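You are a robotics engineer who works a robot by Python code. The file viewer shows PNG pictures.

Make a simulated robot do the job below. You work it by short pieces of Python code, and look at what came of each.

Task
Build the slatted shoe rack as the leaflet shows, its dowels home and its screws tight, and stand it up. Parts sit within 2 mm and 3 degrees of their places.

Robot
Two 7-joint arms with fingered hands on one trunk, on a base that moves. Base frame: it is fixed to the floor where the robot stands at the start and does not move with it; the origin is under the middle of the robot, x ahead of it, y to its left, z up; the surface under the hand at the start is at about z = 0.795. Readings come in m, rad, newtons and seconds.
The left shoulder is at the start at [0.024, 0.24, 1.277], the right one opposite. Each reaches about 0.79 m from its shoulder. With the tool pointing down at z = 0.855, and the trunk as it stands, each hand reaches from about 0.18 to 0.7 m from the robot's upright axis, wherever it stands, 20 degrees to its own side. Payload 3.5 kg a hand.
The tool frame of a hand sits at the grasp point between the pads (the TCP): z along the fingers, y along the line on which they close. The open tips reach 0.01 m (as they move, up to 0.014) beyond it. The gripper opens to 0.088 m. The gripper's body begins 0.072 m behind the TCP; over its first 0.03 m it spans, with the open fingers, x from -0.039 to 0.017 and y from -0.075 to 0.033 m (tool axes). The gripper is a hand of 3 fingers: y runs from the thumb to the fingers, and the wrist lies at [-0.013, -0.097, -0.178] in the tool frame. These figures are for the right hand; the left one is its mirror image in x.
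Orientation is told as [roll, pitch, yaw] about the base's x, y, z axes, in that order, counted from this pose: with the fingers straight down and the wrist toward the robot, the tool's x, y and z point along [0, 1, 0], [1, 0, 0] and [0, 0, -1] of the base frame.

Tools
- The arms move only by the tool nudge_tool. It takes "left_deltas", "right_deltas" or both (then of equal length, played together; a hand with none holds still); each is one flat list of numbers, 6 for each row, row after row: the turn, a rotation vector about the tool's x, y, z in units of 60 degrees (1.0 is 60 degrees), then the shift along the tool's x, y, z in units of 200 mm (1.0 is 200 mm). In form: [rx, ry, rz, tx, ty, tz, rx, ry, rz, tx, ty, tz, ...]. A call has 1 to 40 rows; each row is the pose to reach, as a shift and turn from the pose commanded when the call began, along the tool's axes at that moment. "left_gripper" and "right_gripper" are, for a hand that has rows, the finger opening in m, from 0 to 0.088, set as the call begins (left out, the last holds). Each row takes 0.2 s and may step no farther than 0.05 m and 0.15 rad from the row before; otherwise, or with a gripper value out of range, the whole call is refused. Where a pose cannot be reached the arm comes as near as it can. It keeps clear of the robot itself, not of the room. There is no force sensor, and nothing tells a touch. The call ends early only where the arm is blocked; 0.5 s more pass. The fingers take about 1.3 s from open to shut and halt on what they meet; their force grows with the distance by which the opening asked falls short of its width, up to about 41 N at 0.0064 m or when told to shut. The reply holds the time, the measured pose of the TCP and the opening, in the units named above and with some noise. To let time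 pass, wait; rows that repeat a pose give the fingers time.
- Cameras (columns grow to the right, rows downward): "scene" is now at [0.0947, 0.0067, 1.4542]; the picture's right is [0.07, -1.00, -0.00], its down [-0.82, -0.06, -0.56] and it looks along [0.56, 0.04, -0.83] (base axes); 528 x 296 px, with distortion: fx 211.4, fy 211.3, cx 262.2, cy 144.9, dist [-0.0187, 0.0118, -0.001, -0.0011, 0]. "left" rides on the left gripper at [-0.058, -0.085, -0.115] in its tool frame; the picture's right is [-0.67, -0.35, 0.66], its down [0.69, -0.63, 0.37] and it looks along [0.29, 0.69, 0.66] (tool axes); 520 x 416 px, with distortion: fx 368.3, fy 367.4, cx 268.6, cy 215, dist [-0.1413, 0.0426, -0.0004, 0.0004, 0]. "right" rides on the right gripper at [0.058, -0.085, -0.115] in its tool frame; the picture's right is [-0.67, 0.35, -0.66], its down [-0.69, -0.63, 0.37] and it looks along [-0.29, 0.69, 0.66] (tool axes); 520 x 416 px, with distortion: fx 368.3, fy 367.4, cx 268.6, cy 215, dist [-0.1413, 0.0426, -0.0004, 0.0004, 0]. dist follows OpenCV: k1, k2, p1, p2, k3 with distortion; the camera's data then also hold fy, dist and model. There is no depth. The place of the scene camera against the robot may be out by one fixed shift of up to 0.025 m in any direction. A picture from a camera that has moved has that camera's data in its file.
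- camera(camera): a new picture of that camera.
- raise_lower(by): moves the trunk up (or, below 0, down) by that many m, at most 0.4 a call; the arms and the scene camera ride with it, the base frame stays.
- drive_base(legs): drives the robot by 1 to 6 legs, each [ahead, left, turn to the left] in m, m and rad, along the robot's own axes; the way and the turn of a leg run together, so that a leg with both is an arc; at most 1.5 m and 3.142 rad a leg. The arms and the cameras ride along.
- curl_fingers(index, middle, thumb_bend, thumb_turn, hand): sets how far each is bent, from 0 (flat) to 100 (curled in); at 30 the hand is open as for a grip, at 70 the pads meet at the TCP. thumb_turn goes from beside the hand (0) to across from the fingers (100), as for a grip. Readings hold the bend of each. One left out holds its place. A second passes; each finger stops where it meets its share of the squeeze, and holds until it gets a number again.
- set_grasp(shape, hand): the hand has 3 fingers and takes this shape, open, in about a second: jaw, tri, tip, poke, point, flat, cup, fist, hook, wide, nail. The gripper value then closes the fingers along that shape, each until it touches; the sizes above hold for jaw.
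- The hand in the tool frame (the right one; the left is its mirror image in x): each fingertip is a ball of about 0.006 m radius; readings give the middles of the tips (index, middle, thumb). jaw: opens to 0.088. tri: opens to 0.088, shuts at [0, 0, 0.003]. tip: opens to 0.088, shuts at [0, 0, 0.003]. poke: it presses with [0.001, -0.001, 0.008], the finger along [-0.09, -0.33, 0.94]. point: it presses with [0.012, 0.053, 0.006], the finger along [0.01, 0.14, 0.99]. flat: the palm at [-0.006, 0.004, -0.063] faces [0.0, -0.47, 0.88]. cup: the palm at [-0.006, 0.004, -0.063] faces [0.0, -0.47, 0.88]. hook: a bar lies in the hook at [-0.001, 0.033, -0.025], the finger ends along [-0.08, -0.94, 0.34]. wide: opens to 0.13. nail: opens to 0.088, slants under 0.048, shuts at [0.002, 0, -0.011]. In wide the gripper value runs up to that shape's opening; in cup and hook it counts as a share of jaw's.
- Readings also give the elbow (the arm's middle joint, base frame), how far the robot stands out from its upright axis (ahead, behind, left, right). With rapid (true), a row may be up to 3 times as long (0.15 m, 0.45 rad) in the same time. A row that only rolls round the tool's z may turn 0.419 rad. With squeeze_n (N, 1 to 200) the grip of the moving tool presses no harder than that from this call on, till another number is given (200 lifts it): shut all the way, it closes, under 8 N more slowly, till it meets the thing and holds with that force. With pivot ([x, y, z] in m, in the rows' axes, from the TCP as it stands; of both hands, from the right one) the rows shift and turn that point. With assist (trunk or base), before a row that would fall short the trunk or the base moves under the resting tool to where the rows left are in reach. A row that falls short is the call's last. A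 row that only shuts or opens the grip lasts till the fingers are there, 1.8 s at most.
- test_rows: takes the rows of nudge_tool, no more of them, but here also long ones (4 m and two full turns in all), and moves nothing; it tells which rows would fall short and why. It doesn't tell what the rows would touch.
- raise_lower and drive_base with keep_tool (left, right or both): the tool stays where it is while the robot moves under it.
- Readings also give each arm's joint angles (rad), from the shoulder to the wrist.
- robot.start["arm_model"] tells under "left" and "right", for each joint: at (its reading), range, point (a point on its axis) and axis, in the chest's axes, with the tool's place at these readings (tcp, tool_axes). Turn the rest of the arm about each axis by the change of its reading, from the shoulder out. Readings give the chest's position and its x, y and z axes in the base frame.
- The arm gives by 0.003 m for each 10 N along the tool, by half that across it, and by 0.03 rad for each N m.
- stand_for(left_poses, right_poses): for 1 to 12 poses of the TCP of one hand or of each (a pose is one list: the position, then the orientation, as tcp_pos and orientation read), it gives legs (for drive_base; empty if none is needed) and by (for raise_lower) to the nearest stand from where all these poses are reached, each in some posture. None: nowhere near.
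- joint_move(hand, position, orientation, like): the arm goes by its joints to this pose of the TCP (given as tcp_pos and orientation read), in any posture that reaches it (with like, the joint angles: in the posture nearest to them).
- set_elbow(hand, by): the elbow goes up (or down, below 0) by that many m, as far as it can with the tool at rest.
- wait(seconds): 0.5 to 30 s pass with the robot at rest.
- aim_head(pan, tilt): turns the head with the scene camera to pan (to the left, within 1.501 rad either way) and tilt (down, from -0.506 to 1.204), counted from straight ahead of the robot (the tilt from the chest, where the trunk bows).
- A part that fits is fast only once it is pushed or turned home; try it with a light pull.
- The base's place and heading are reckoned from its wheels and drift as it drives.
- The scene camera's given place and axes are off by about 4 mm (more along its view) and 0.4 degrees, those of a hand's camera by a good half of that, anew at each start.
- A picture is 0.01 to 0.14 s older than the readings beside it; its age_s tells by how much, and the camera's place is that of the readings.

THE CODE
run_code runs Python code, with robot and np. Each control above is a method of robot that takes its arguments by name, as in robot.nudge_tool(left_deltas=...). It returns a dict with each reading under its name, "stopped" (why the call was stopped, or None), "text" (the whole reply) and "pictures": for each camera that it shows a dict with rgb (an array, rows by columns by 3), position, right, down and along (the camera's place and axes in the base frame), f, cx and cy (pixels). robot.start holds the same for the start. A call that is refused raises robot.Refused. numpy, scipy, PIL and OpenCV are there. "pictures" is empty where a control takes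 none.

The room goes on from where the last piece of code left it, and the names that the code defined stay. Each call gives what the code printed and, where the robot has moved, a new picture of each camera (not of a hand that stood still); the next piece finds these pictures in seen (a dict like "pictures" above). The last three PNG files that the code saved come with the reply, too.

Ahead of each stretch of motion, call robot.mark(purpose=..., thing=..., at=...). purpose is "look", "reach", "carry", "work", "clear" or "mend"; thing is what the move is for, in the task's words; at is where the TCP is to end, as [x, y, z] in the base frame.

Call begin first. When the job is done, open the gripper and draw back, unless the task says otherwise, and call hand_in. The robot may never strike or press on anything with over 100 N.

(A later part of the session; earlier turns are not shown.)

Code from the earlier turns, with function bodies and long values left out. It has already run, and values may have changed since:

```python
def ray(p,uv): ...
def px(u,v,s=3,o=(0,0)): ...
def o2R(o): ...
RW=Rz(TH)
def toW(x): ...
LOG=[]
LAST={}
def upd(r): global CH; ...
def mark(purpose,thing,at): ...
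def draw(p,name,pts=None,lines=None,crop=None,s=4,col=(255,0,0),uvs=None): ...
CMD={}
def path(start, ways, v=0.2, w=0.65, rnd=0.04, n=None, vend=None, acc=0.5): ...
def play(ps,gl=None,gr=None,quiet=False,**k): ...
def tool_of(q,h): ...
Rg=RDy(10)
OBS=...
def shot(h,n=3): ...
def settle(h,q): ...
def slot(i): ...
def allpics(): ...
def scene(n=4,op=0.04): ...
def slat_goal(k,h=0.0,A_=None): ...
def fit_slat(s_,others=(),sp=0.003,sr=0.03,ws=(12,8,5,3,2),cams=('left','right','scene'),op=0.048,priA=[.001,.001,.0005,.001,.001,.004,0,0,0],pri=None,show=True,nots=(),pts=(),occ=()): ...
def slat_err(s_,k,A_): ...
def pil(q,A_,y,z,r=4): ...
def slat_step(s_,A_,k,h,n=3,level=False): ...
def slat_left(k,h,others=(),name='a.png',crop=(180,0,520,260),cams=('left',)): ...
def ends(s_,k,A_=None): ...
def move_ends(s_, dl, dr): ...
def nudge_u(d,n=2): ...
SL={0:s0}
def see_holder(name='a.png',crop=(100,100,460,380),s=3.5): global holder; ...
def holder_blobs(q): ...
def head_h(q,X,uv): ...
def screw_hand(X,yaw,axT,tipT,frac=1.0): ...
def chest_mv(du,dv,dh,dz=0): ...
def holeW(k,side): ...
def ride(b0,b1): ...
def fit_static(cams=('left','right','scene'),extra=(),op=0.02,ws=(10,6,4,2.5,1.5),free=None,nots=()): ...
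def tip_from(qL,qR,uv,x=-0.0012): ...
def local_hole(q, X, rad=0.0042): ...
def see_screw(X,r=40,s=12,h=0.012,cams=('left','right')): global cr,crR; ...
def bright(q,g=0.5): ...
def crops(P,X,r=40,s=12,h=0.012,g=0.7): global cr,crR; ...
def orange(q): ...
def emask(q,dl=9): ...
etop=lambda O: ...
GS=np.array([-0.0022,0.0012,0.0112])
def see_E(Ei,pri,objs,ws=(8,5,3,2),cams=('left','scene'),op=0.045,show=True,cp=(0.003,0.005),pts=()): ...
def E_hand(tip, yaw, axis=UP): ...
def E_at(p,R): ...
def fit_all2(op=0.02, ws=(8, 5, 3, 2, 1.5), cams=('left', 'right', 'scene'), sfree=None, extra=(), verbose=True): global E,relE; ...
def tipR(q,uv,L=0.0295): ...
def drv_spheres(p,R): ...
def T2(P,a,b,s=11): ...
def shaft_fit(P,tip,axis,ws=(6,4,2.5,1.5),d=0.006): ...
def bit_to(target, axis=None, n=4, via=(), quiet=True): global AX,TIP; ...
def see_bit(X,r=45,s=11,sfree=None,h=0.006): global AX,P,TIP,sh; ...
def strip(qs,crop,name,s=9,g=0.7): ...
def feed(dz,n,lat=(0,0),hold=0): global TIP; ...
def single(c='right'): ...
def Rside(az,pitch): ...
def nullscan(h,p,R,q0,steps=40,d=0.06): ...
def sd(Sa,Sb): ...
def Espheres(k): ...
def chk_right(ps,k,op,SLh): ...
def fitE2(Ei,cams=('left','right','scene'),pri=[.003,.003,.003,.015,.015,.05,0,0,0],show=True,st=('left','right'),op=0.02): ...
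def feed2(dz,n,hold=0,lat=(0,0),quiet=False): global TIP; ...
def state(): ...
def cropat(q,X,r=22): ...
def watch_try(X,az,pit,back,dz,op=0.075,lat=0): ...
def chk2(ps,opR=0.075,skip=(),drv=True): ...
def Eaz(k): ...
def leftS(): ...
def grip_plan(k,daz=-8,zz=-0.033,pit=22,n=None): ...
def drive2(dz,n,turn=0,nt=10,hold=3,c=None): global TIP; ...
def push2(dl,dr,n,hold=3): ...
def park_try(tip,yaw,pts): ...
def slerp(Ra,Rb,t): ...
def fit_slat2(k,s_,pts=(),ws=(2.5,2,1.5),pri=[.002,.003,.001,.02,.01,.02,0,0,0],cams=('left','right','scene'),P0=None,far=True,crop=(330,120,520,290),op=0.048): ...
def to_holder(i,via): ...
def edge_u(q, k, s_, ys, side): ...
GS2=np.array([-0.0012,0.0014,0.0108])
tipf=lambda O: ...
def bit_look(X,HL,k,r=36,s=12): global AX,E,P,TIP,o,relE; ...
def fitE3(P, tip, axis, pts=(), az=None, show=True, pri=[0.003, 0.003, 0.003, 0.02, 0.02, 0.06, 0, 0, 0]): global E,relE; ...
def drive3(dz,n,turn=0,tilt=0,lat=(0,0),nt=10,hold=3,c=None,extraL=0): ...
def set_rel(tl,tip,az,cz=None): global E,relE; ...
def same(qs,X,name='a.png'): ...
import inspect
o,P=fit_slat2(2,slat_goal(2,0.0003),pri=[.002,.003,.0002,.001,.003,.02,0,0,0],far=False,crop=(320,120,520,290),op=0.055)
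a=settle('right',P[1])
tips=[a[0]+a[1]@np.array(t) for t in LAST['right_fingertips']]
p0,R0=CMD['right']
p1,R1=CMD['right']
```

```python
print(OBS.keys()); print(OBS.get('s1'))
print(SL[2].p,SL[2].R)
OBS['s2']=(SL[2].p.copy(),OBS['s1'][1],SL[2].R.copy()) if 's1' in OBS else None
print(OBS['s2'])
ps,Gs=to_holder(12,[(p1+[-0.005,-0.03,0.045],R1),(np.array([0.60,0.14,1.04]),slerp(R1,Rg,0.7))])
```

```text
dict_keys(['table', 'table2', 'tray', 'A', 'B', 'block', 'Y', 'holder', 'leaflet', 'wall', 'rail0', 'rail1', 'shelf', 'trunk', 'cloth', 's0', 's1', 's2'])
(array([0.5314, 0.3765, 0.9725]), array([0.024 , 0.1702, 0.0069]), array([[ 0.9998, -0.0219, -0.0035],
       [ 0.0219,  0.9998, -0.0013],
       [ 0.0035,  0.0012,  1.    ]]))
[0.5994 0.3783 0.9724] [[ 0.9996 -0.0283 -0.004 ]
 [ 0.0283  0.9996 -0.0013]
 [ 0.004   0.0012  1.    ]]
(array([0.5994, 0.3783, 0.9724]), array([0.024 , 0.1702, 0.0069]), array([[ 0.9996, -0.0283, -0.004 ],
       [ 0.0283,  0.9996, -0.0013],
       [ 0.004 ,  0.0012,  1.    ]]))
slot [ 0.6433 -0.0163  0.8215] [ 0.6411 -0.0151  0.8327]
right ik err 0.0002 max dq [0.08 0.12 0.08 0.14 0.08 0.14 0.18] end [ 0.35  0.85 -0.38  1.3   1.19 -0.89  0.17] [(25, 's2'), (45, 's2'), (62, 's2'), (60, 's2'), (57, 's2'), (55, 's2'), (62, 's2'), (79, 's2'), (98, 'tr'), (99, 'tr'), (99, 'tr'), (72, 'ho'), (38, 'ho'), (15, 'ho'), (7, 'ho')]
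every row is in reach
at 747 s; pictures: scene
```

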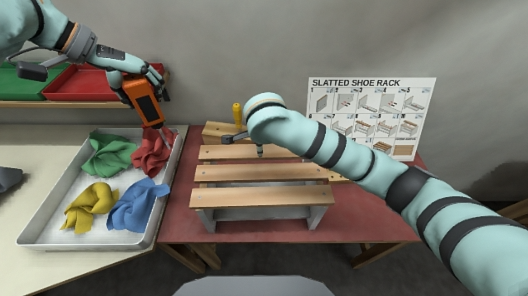

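```python
print(type(LOG[-1]), LOG[-1].keys() if hasattr(LOG[-1],'keys') else LOG[-1])
for i,l in enumerate(LOG[-62:]):
    try:
        print(i,l['clock'],toW(l['right_tcp_pos']).round(4),l['right_grip_width'],(np.array(l['right_fingertips'])*1e3).round(1).tolist(),l['right_bend'])
    except Exception as e: print(i,e)
```

```text
t', 'clock', 'left_tcp_pos', 'left_orientation', 'left_grip_width', 'left_shape', 'left_bend', 'left_fingertips', 'left_joint angles', 'left_elbow', 'right_tcp_pos', 'right_orientation', 'right_grip_width', 'right_shape', 'right_bend', 'right_fingertips', 'right_joint angles', 'right_elbow', "right joints allow a turn about the tool's z of", 'trunk travel left (down, up)', 'robot x, y, heading', 'stands out', 'chest position', 'chest axes', 'head pan, tilt', 'pictures'])
0 598.5 [ 0.5208 -0.0041  0.8577] 0.0719 [[5.5, 41.2, 2.7], [-8.5, 42.4, 3.3], [0.1, -41.7, 2.3]] [38.0, 38.0, 37.0, 98.0]
1 600.0 [ 0.5247 -0.0037  0.8222] 0.0719 [[5.5, 41.2, 2.7], [-8.5, 42.4, 3.3], [0.1, -41.7, 2.3]] [38.0, 38.0, 37.0, 98.0]
2 601.5 [ 0.5252 -0.0037  0.8219] 0.0408 [[5.0, 25.6, 3.0], [-7.9, 26.0, 4.3], [0.1, -29.2, 2.9]] [52.0, 51.0, 50.0, 100.0]
3 606.3 [0.5342 0.3784 0.9855] 0.042 [[4.8, 25.9, 4.0], [-9.7, 26.0, 2.9], [-0.2, -29.8, 3.0]] [52.0, 51.0, 49.0, 100.0]
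4 607.8 [0.5361 0.3804 0.9798] 0.0414 [[4.8, 25.9, 4.0], [-9.1, 26.5, 3.7], [-0.2, -29.8, 3.0]] [52.0, 51.0, 49.0, 100.0]
5 608.9 [0.5354 0.3796 0.9788] 0.042 [[5.7, 25.6, 3.4], [-10.2, 26.2, 3.2], [-0.2, -29.8, 3.0]] [52.0, 51.0, 49.0, 100.0]
6 609.8 [0.5358 0.3795 0.977 ] 0.0416 [[5.0, 25.1, 3.0], [-9.1, 26.7, 3.7], [0.1, -29.4, 2.2]] [53.0, 52.0, 51.0, 100.0]
7 611.1 [0.5332 0.3793 0.9783] 0.0422 [[5.6, 26.0, 3.0], [-9.1, 26.7, 3.7], [0.1, -29.4, 2.2]] [52.0, 52.0, 52.0, 100.0]
8 612.6 [0.535  0.3783 0.9744] 0.0535 [[4.7, 32.9, 2.9], [-8.7, 32.6, 3.3], [0.1, -34.0, 1.6]] [46.0, 46.0, 45.0, 99.0]
9 613.7 [0.5356 0.3788 1.0026] 0.0535 [[4.7, 32.9, 2.9], [-8.7, 32.6, 3.3], [0.1, -34.0, 1.6]] [46.0, 45.0, 45.0, 99.0]
10 617.8 [0.6392 0.0456 0.8532] 0.0175 [[4.8, 13.9, 3.4], [-9.4, 13.8, 2.8], [-0.9, -14.0, 2.4]] [63.0, 62.0, 62.0, 100.0]
11 619.0 [0.6401 0.0471 0.8345] 0.0175 [[4.8, 13.9, 3.4], [-9.4, 13.8, 2.8], [-0.9, -14.0, 2.4]] [63.0, 62.0, 62.0, 100.0]
12 619.7 [0.6402 0.0473 0.8336] 0.0175 [[4.8, 13.9, 3.4], [-9.4, 13.8, 2.8], [-0.9, -14.0, 2.4]] [63.0, 62.0, 62.0, 100.0]
13 621.3 [0.6402 0.0472 0.8336] 0.0 [[5.5, 2.4, 3.3], [-10.9, 2.5, 2.8], [1.4, -3.2, 2.2]] [71.0, 71.0, 71.0, 100.0]
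14 622.6 [0.6402 0.0472 0.8336] 0.0 [[5.3, 2.7, 3.6], [-10.9, 2.5, 2.8], [-0.3, -6.0, 2.7]] [68.0, 71.0, 70.0, 100.0]
15 624.4 [0.6396 0.0475 0.8706] 0.0005 [[6.0, 8.0, 4.3], [-10.3, 6.6, 3.9], [0.6, -6.4, 3.1]] [67.0, 69.0, 70.0, 100.0]
16 629.8 [0.5363 0.227  1.0199] 0.0003 [[4.3, 7.7, 4.1], [-10.3, 6.6, 3.9], [0.6, -6.4, 3.1]] [66.0, 69.0, 70.0, 100.0]
17 632.6 [0.531  0.2294 1.0088] 0.0013 [[5.3, 8.8, 4.9], [-10.3, 6.6, 3.9], [0.6, -6.4, 3.1]] [65.0, 69.0, 70.0, 100.0]
18 634.6 [0.5305 0.2282 0.9965] 0.0012 [[4.9, 7.6, 5.2], [-10.3, 6.6, 3.9], [0.6, -6.4, 3.1]] [65.0, 69.0, 70.0, 100.0]
19 636.0 [0.5306 0.2282 0.9966] 0.0121 [[4.9, 14.0, 5.3], [-10.1, 7.8, 4.1], [0.5, -12.7, 1.5]] [61.0, 67.0, 64.0, 100.0]
20 639.7 [0.6407 0.0174 0.849 ] 0.0206 [[4.9, 16.4, 3.5], [-8.9, 17.4, 3.1], [0.2, -18.4, 3.4]] [60.0, 60.0, 61.0, 100.0]
21 641.0 [0.6443 0.0192 0.835 ] 0.017 [[5.1, 14.2, 3.5], [-9.1, 14.0, 3.7], [-0.7, -15.4, 2.0]] [63.0, 63.0, 62.0, 100.0]
22 641.7 [0.6431 0.0171 0.8322] 0.017 [[5.1, 14.2, 3.5], [-9.1, 14.0, 3.7], [-0.7, -15.4, 2.0]] [63.0, 63.0, 62.0, 100.0]
23 642.4 [0.6436 0.0172 0.8325] 0.0035 [[4.8, 7.1, 4.1], [-8.5, 7.2, 2.8], [0.4, -9.3, 3.0]] [67.0, 69.0, 68.0, 100.0]
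24 643.7 [0.6429 0.0182 0.8341] 0.0021 [[4.9, 7.4, 4.5], [-9.5, 6.0, 2.5], [-1.9, -8.9, 3.1]] [67.0, 70.0, 70.0, 100.0]
25 645.6 [0.6437 0.0178 0.8679] 0.0005 [[4.9, 7.4, 4.5], [-9.5, 6.0, 2.5], [0.0, -6.9, 3.1]] [67.0, 70.0, 70.0, 100.0]
26 650.0 [0.5313 0.5305 1.0215] 0.0004 [[4.9, 7.4, 4.5], [-9.5, 6.0, 2.5], [0.0, -6.9, 3.1]] [67.0, 70.0, 70.0, 100.0]
27 651.3 [0.5258 0.5275 1.0101] 0.0004 [[4.9, 7.4, 4.5], [-9.5, 6.0, 2.5], [0.0, -6.9, 3.1]] [67.0, 70.0, 70.0, 100.0]
28 652.8 [0.5283 0.5267 0.9966] 0.0004 [[4.9, 7.4, 4.5], [-9.5, 6.0, 2.5], [0.0, -6.9, 3.1]] [67.0, 70.0, 70.0, 100.0]
29 654.9 [0.5298 0.5265 1.0326] 0.0257 [[5.5, 18.3, 2.9], [-8.8, 18.1, 2.6], [-0.3, -19.0, 2.1]] [59.0, 60.0, 58.0, 100.0]
30 658.4 [0.5505 0.438  1.0404] 0.0731 [[5.9, 43.4, 3.3], [-9.6, 42.6, 3.5], [0.1, -43.8, 2.0]] [36.0, 36.0, 37.0, 98.0]
31 659.9 [0.5505 0.438  1.0404] 0.0731 [[5.9, 43.4, 3.3], [-9.6, 42.6, 3.5], [0.1, -43.8, 2.0]] [36.0, 36.0, 37.0, 98.0]
32 661.1 [0.5504 0.4379 1.0404] 0.0731 [[5.9, 43.4, 3.3], [-9.6, 42.6, 3.5], [0.1, -43.8, 2.0]] [36.0, 36.0, 37.0, 98.0]
33 663.3 [0.5489 0.4368 1.0408] 0.0731 [[5.9, 43.4, 3.3], [-9.6, 42.6, 3.5], [0.1, -43.8, 2.0]] [36.0, 36.0, 37.0, 98.0]
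34 670.9 [0.5496 0.4379 1.0414] 0.0731 [[5.9, 43.4, 3.3], [-9.6, 42.6, 3.5], [0.1, -43.8, 2.0]] [36.0, 36.0, 37.0, 98.0]
35 672.4 [0.5495 0.4378 1.0415] 0.0731 [[5.9, 43.4, 3.3], [-9.6, 42.6, 3.5], [0.1, -43.8, 2.0]] [36.0, 36.0, 37.0, 98.0]
36 674.3 [0.5495 0.4378 1.0414] 0.0731 [[5.9, 43.4, 3.3], [-9.6, 42.6, 3.5], [0.1, -43.8, 2.0]] [36.0, 36.0, 37.0, 98.0]
37 676.6 [0.549  0.4372 1.0414] 0.0731 [[5.9, 43.4, 3.3], [-9.6, 42.6, 3.5], [0.1, -43.8, 2.0]] [36.0, 36.0, 37.0, 98.0]
38 681.7 [0.5283 0.5255 1.1277] 0.0731 [[5.9, 43.4, 3.3], [-9.6, 42.6, 3.5], [0.1, -43.8, 2.0]] [36.0, 36.0, 37.0, 98.0]
39 683.2 [0.5285 0.5252 1.1273] 0.0282 [[6.6, 24.0, 2.8], [-9.5, 25.2, 2.7], [-0.2, -23.9, 2.8]] [54.0, 53.0, 57.0, 100.0]
40 689.9 [0.5285 0.5218 1.1132] 0.031 [[5.4, 24.6, 3.9], [-8.8, 26.5, 3.9], [0.8, -24.7, 3.6]] [53.0, 52.0, 55.0, 100.0]
41 693.6 [0.5272 0.5222 1.1086] 0.0317 [[5.4, 24.6, 3.9], [-8.8, 26.5, 3.9], [0.2, -25.9, 2.6]] [53.0, 52.0, 55.0, 100.0]
42 695.3 [0.5277 0.5234 1.1056] 0.0341 [[8.1, 23.8, 3.7], [-7.1, 26.2, 4.1], [0.4, -25.0, 2.6]] [53.0, 52.0, 55.0, 100.0]
43 696.4 [0.529  0.5239 1.1097] 0.0351 [[4.8, 22.8, 2.4], [-10.2, 25.2, 2.9], [-0.2, -27.8, 2.9]] [54.0, 53.0, 54.0, 100.0]
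44 701.5 [0.5693 0.1448 1.0446] 0.0776 [[4.9, 42.9, 3.9], [-8.9, 43.6, 3.0], [0.6, -45.9, 2.4]] [36.0, 36.0, 33.0, 98.0]
45 702.8 [0.5693 0.1446 1.0446] 0.0776 [[4.9, 42.9, 3.9], [-8.9, 43.6, 3.0], [0.6, -45.9, 2.4]] [36.0, 36.0, 33.0, 98.0]
46 705.6 [0.5699 0.1439 1.0454] 0.0774 [[4.9, 42.9, 3.9], [-8.9, 43.6, 3.0], [0.6, -45.9, 2.4]] [36.0, 36.0, 33.0, 98.0]
47 715.5 [0.5373 0.2255 1.1229] 0.0773 [[4.9, 42.9, 3.9], [-8.9, 43.6, 3.0], [0.6, -45.9, 2.4]] [36.0, 36.0, 34.0, 98.0]
48 717.2 [0.5375 0.2256 1.1225] 0.0267 [[3.4, 21.6, 2.7], [-8.7, 23.0, 3.3], [0.3, -26.6, 3.3]] [55.0, 54.0, 55.0, 100.0]
49 723.7 [0.536  0.2275 1.1064] 0.0288 [[5.3, 23.1, 3.2], [-7.9, 24.4, 4.6], [1.2, -27.1, 1.0]] [54.0, 53.0, 55.0, 100.0]
50 725.6 [0.5363 0.2272 1.1066] 0.0339 [[5.9, 21.9, 3.9], [-7.6, 24.1, 4.5], [1.2, -27.1, 1.0]] [55.0, 53.0, 55.0, 99.0]
51 726.7 [0.5382 0.2278 1.1071] 0.0346 [[4.1, 22.0, 3.0], [-9.3, 23.3, 4.3], [1.1, -28.1, 3.2]] [55.0, 54.0, 55.0, 100.0]
52 732.5 [ 0.5231 -0.0192  0.8439] 0.07 [[5.8, 41.1, 3.2], [-9.1, 39.0, 3.4], [0.4, -41.3, 3.3]] [39.0, 39.0, 38.0, 98.0]
53 733.9 [ 0.5248 -0.0185  0.8073] 0.07 [[5.8, 41.1, 3.2], [-9.1, 39.0, 3.4], [0.4, -41.3, 3.3]] [39.0, 39.0, 38.0, 98.0]
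54 735.4 [ 0.525  -0.0184  0.8073] 0.0412 [[4.7, 26.7, 2.6], [-9.0, 25.3, 3.0], [-0.5, -28.7, 3.2]] [52.0, 52.0, 50.0, 100.0]
55 740.4 [0.6042 0.3813 0.9863] 0.0417 [[4.7, 26.7, 2.6], [-9.0, 25.3, 3.0], [-1.1, -29.7, 1.6]] [52.0, 52.0, 50.0, 100.0]
56 741.5 [0.6028 0.3828 0.9808] 0.0414 [[4.7, 26.7, 2.6], [-9.0, 25.3, 3.0], [0.0, -30.5, 2.5]] [52.0, 52.0, 50.0, 100.0]
57 742.6 [0.6039 0.3836 0.9797] 0.0414 [[4.7, 26.7, 2.6], [-9.0, 25.3, 3.0], [0.0, -30.5, 2.5]] [52.0, 52.0, 50.0, 100.0]
58 743.7 [0.6025 0.3837 0.9801] 0.0414 [[4.7, 26.7, 2.6], [-9.0, 25.3, 3.0], [0.0, -30.5, 2.5]] [52.0, 52.0, 50.0, 100.0]
59 744.5 [0.6022 0.3817 0.9805] 0.0414 [[4.7, 26.7, 2.6], [-9.0, 25.3, 3.0], [0.0, -30.5, 2.5]] [52.0, 52.0, 50.0, 100.0]
60 745.8 [0.6025 0.3818 0.98  ] 0.0567 [[5.2, 33.3, 1.6], [-9.5, 33.2, 3.7], [0.7, -34.5, 2.2]] [45.0, 45.0, 44.0, 100.0]
61 746.8 [0.6008 0.3831 1.0099] 0.0561 [[5.2, 33.3, 1.6], [-9.5, 33.2, 3.7], [0.7, -34.5, 2.2]] [45.0, 45.0, 44.0, 100.0]
at 747 s; pictures: none, as the robot has not moved
```

```python
mark('reach','screw',Gs)
play(ps,gr=0.016,squeeze_n=4)
q=see_holder()
print(slot(12)+GS2, CMD['right'][0])
```

```text
right n 15 at [ 0.6423 -0.0124  0.8532] err mm [1.3 2.6 0.5] rot [-0.003  0.009 -0.004] grip 0.0145 q [ 0.35  0.84 -0.38  1.32  1.17 -0.92  0.22]
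["right joints allow a turn about the tool's z of: [2.269, -1.047]"]
holder moved [-0.   0.4  0. ]
right true-cmd mm [-1.3  0.7 -0.1] mrad [-1.9 22.6 -5.5]
[ 0.642  -0.0144  0.8323] [ 0.6398 -0.0143  0.8526]
at 751 s; pictures: scene, right, a.png
```

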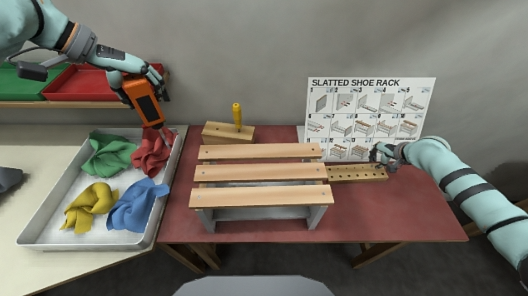

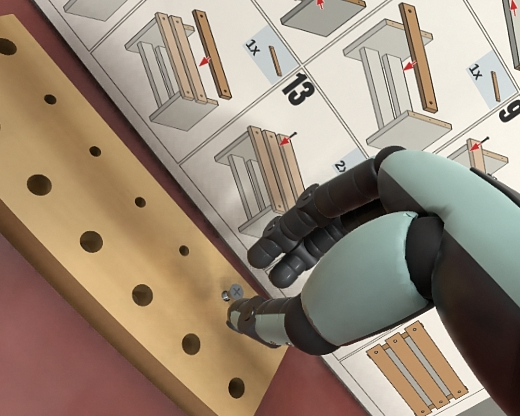

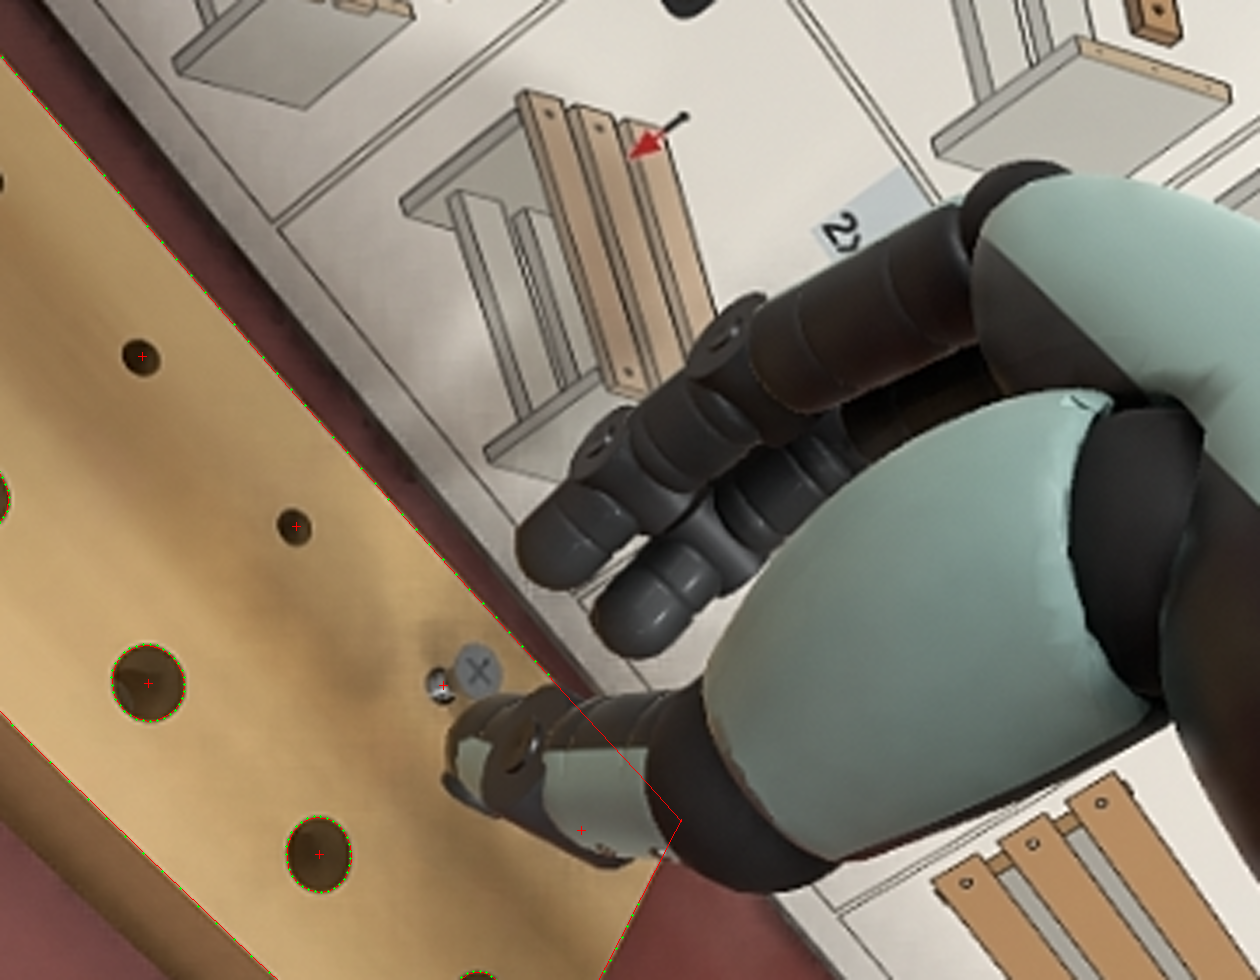

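```python
G=slot(12)+GS2
play({'right':path(CMD['right'],[(G+[0,0,0.006],Rg),(G,Rg)],v=0.05,rnd=0.003)})
q=see_holder(crop=(180,200,380,380),s=6)
print((slot(12)+GS2-CMD['right'][0])*1e3)
```

```text
right n 5 at [ 0.6426 -0.0119  0.8343] err mm [0.6 2.6 2. ] rot [-0.002  0.01   0.002] grip 0.0145 q [ 0.36  0.81 -0.39  1.24  1.17 -0.87  0.14]
["right joints allow a turn about the tool's z of: [2.269, -0.873]"]
holder moved [-0.1  0.1  0. ]
right true-cmd mm [-1.8  1.1  0.1] mrad [ 1.9 23.9  1.6]
[ 1.5235 -1.0178 -0.0923]
at 752 s; pictures: scene, right, a.png
```

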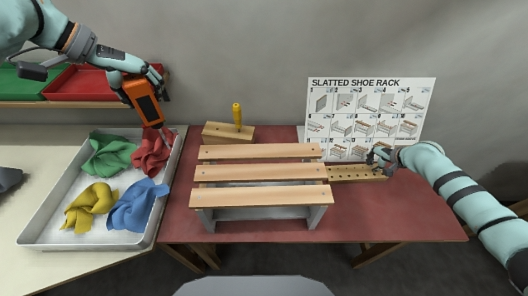

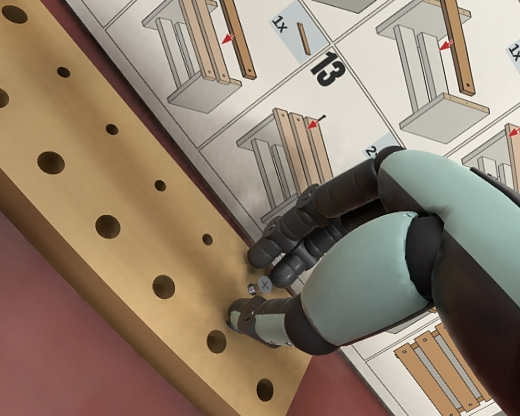

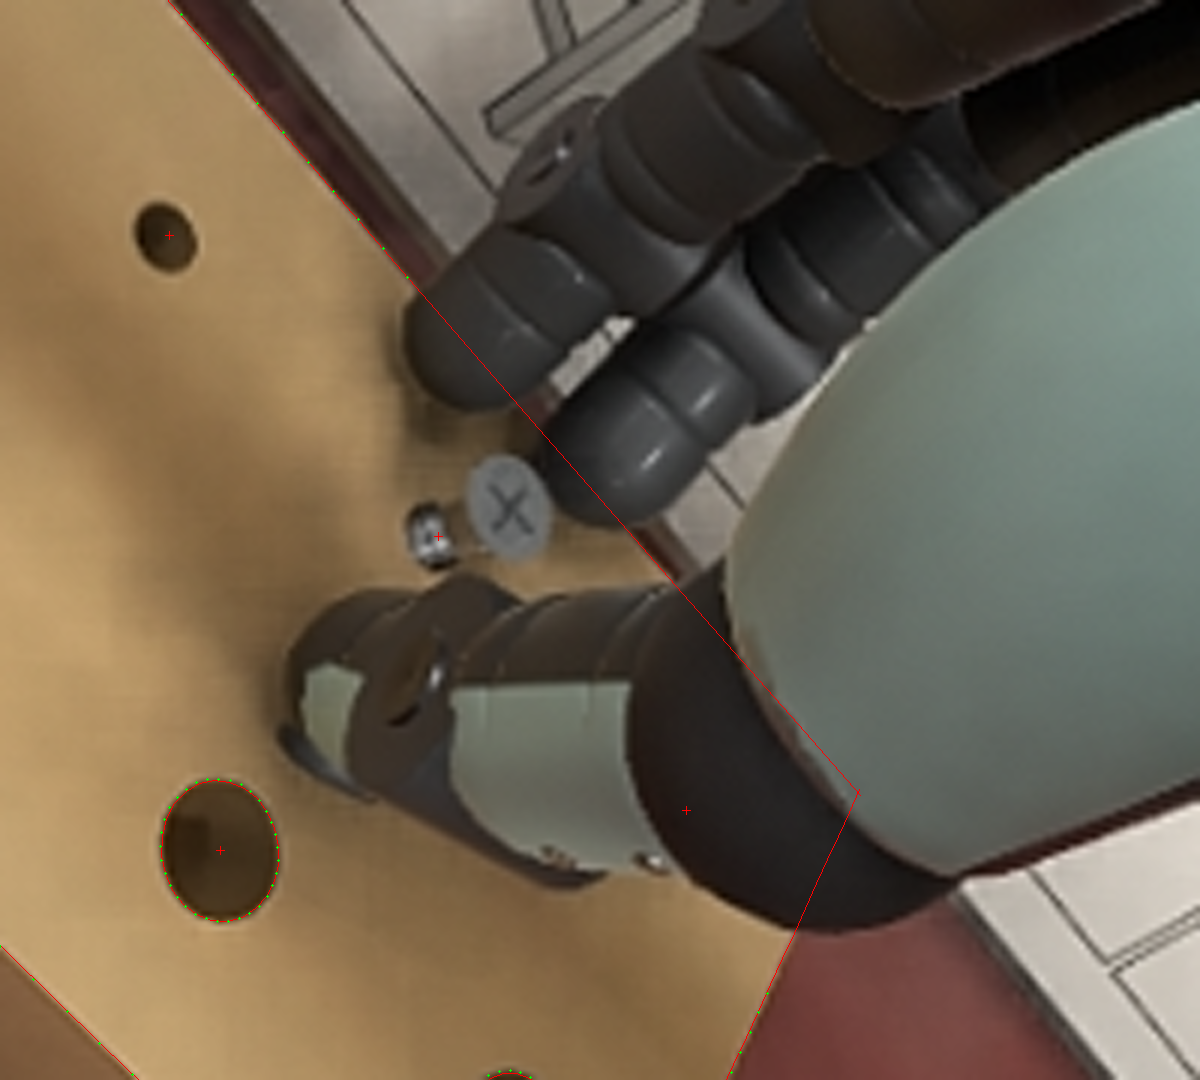

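```python
G=slot(12)+GS2
play({'right':[(G,Rg)]})
q=see_holder(crop=(180,200,380,380),s=6)
print((slot(12)+GS2-CMD['right'][0])*1e3)
```

```text
right n 1 at [ 0.644  -0.0125  0.8331] err mm [2.2 1.9 0.8] rot [-0.002  0.01   0.002] grip 0.0145 q [ 0.37  0.81 -0.39  1.23  1.18 -0.87  0.13]
["right joints allow a turn about the tool's z of: [2.269, -0.873]"]
holder moved [0.1 0.5 0. ]
right true-cmd mm [-0.5  0.7 -0.1] mrad [ 2.3 24.4  0.7]
[ 0.5655 -0.2323  0.0789]
at 753 s; pictures: scene, a.png
```

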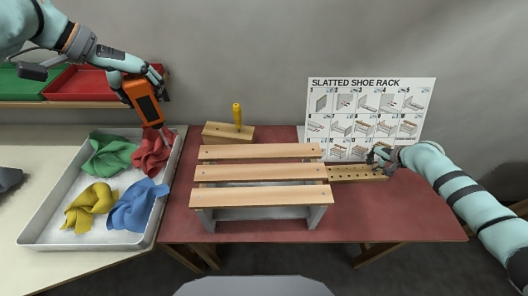

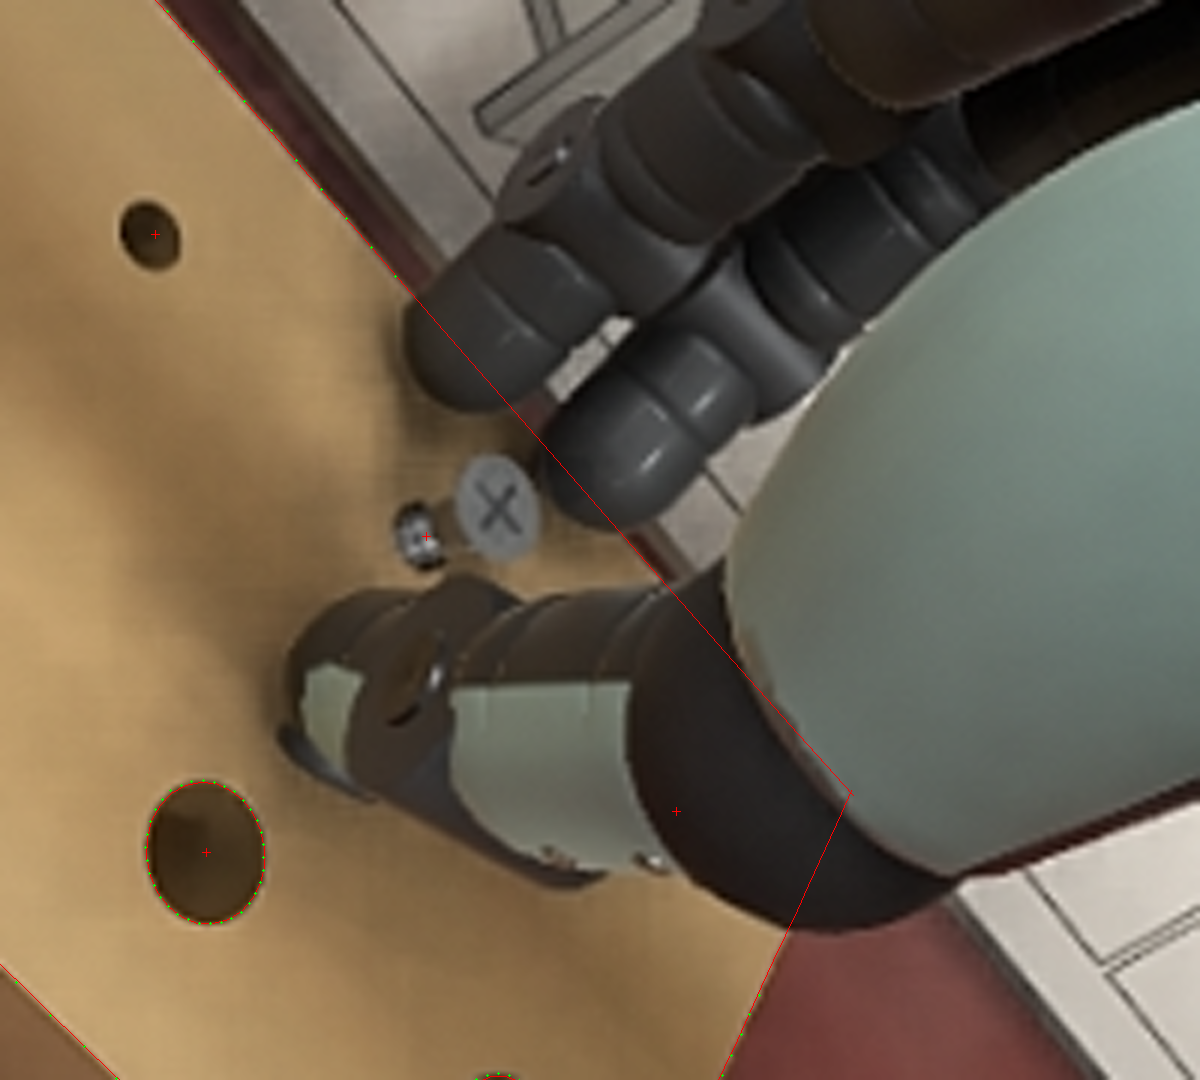

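```python
play({'right':[CMD['right']]},gr=0.0012,squeeze_n=4)
state()
r=upd(robot.curl_fingers(index=70,middle=70,thumb_bend=70,hand='right'))
state()
q=shot('right',2); draw(q,'a.png',crop=(180,200,380,380),s=6)
```

```text
right n 1 at [ 0.6441 -0.0124  0.8335] err mm [2.8 1.3 1.3] rot [-0.002  0.01   0.002] grip 0.0001 q [ 0.37  0.81 -0.39  1.23  1.18 -0.87  0.13]
["right joints allow a turn about the tool's z of: [2.269, -0.873]"]
left [0.5933 0.6199 1.1648] err [1.4 3.3 1.8] rot [-5.5 -3.3 -1.3] [[-4.7, 22.3, 4.5], [8.3, 20.6, 4.5], [-7.1, -27.8, 2.6]] [55.0, 57.0, 55.0, 96.0]
right [ 0.6441 -0.0124  0.8335] err [2.8 1.3 1.3] rot [-1.7  9.8  2.2] [[6.0, 5.8, 4.4], [-9.8, 5.3, 4.5], [0.4, -6.3, 3.0]] [67.0, 70.0, 70.0, 100.0]
t 753.3 None
left [0.5934 0.6197 1.1648] err [1.6 3.2 1.8] rot [-5.5 -3.3 -1.3] [[-4.7, 22.3, 4.5], [8.3, 20.6, 4.5], [-7.1, -27.8, 2.6]] [55.0, 57.0, 55.0, 96.0]
right [ 0.6442 -0.0126  0.8345] err [2.9 1.1 2.3] rot [-1.7  9.8  2.2] [[5.0, 4.2, 2.5], [-8.2, 7.1, 3.4], [-0.9, -6.9, 1.7]] [71.0, 69.0, 69.0, 100.0]
t 754.6 None
at 755 s; pictures: scene, right, a.png
```

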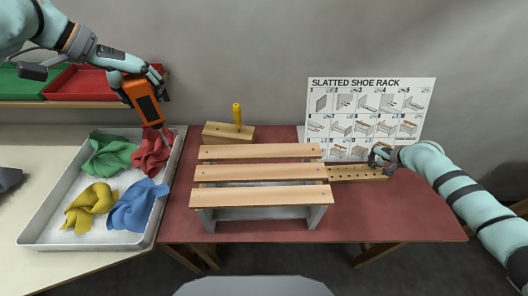

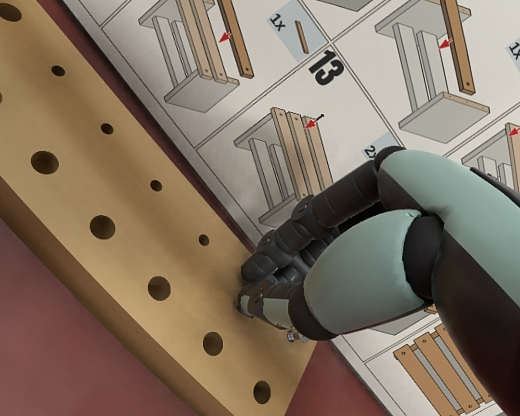

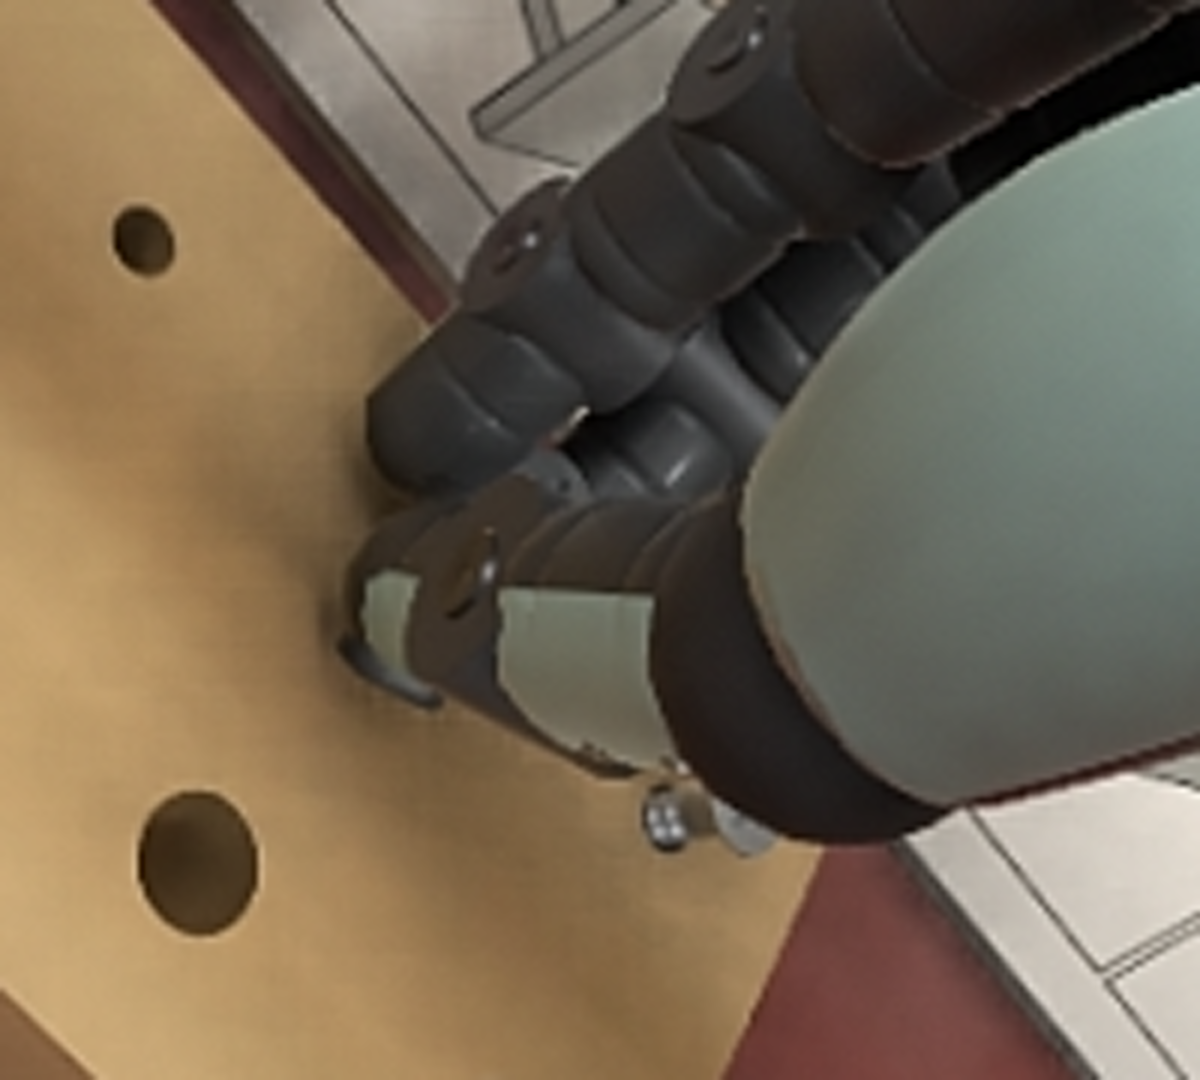

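```python
p0,R0=CMD['right']
mark('carry','screw',holeW(2,'R')+[0,0,0.02])
play({'right':[(p0+[0,0,z],R0) for z in (0.004,0.011,0.02,0.029,0.036)]})
state()
q=shot('right',3); draw(q,'a.png',crop=(150,200,350,380),s=6)
q2=scene(3,0.01); draw(q2,'b.png',crop=(340,120,440,195),s=10)
```

```text
right n 5 at [ 0.6443 -0.0131  0.8702] err mm [3.  0.6 2. ] rot [-0.004  0.009  0.002] grip 0.0001 q [ 0.36  0.85 -0.35  1.34  1.19 -0.97  0.22]
["right joints allow a turn about the tool's z of: [2.443, -1.047]"]
left [0.5933 0.6198 1.1647] err [1.5 3.3 1.7] rot [-5.5 -3.3 -1.3] [[-4.7, 22.3, 4.5], [8.3, 20.6, 4.5], [-7.1, -27.8, 2.6]] [55.0, 57.0, 55.0, 96.0]
right [ 0.6443 -0.0131  0.8702] err [3.  0.6 2. ] rot [-3.7  9.5  2.2] [[5.5, 5.1, 3.4], [-9.1, 8.5, 2.6], [0.5, -6.1, 2.2]] [70.0, 68.0, 71.0, 100.0]
t 756.0 None
at 756 s; pictures: scene, right, a.png, b.png
```

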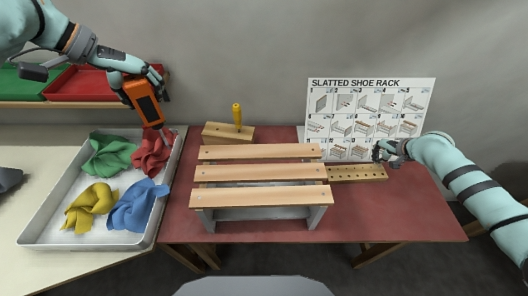

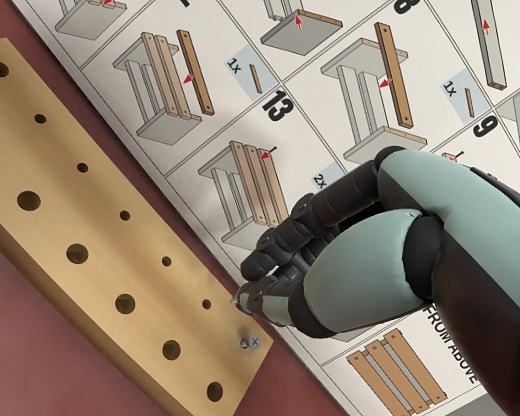

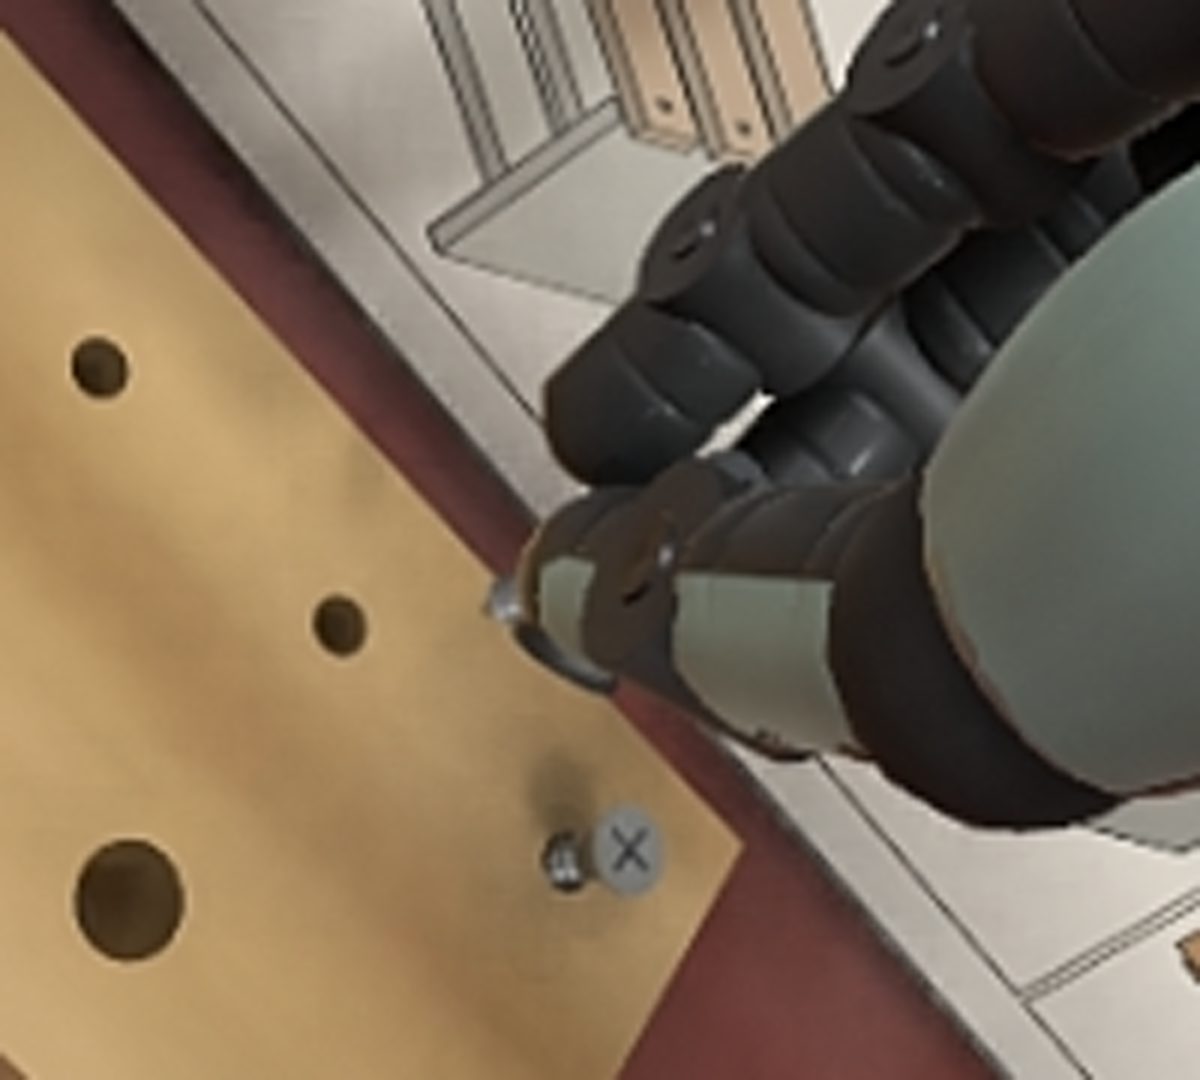

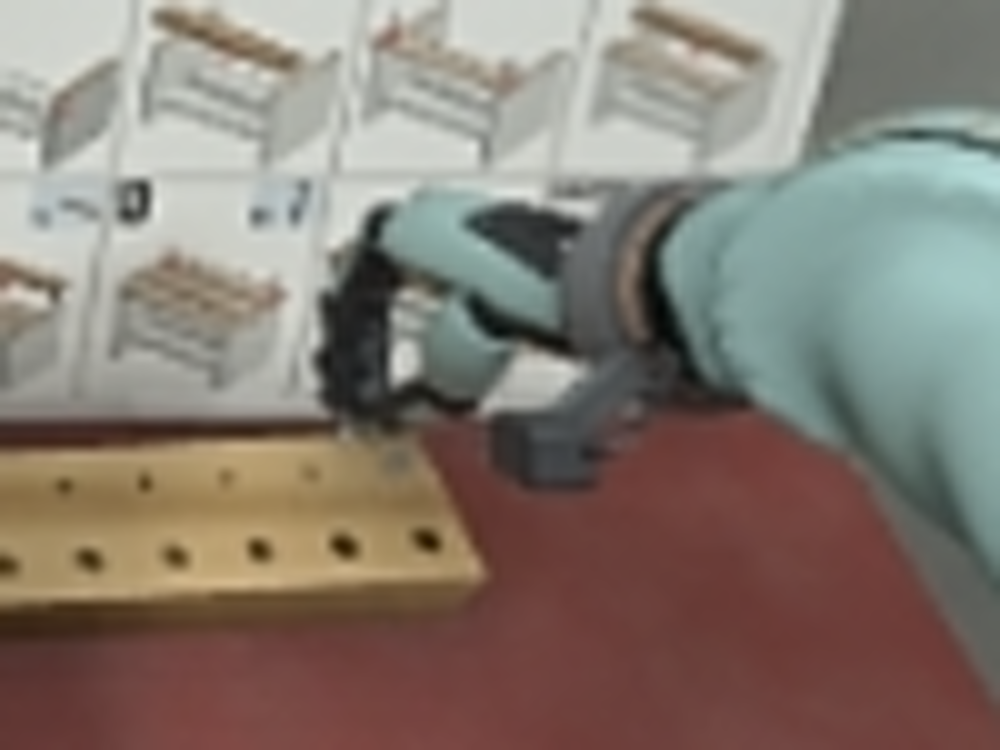

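```python
uv=px(485,607,s=6,o=(150,200))
tp=tool_of(q,'right')
d=ray(q,uv); print(d)
o_=(q['position']-tp[0])@tp[1]; 
dd=(d if np.ndim(d)==1 else d[1])@tp[1]
for z in (0.030,0.0315,0.033): print(((o_+dd*(z-o_[2])/dd[2])*1e3).round(1))
N0=len(LOG)-7-62
for i,l in enumerate(LOG[-69:-5]):
    Rl=RW.T@o2R(l['left_orientation']); Rr=RW.T@o2R(l['right_orientation'])
    print(i,l['clock'],'L',toW(l['left_tcp_pos']).round(4),round(np.degrees(np.arctan2(Rl[1,1],Rl[0,1])),1),'R',toW(l['right_tcp_pos']).round(4),round(np.degrees(np.arctan2(Rr[1,1],Rr[0,1])),1),np.round(l['robot x, y, heading'],3))
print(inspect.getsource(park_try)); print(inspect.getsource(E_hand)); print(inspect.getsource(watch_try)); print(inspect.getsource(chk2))
```

```text
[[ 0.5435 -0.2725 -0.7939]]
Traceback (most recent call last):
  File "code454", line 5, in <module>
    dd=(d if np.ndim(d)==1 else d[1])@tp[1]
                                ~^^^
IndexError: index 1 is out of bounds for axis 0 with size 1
at 756 s; pictures: none, as the robot has not moved
```

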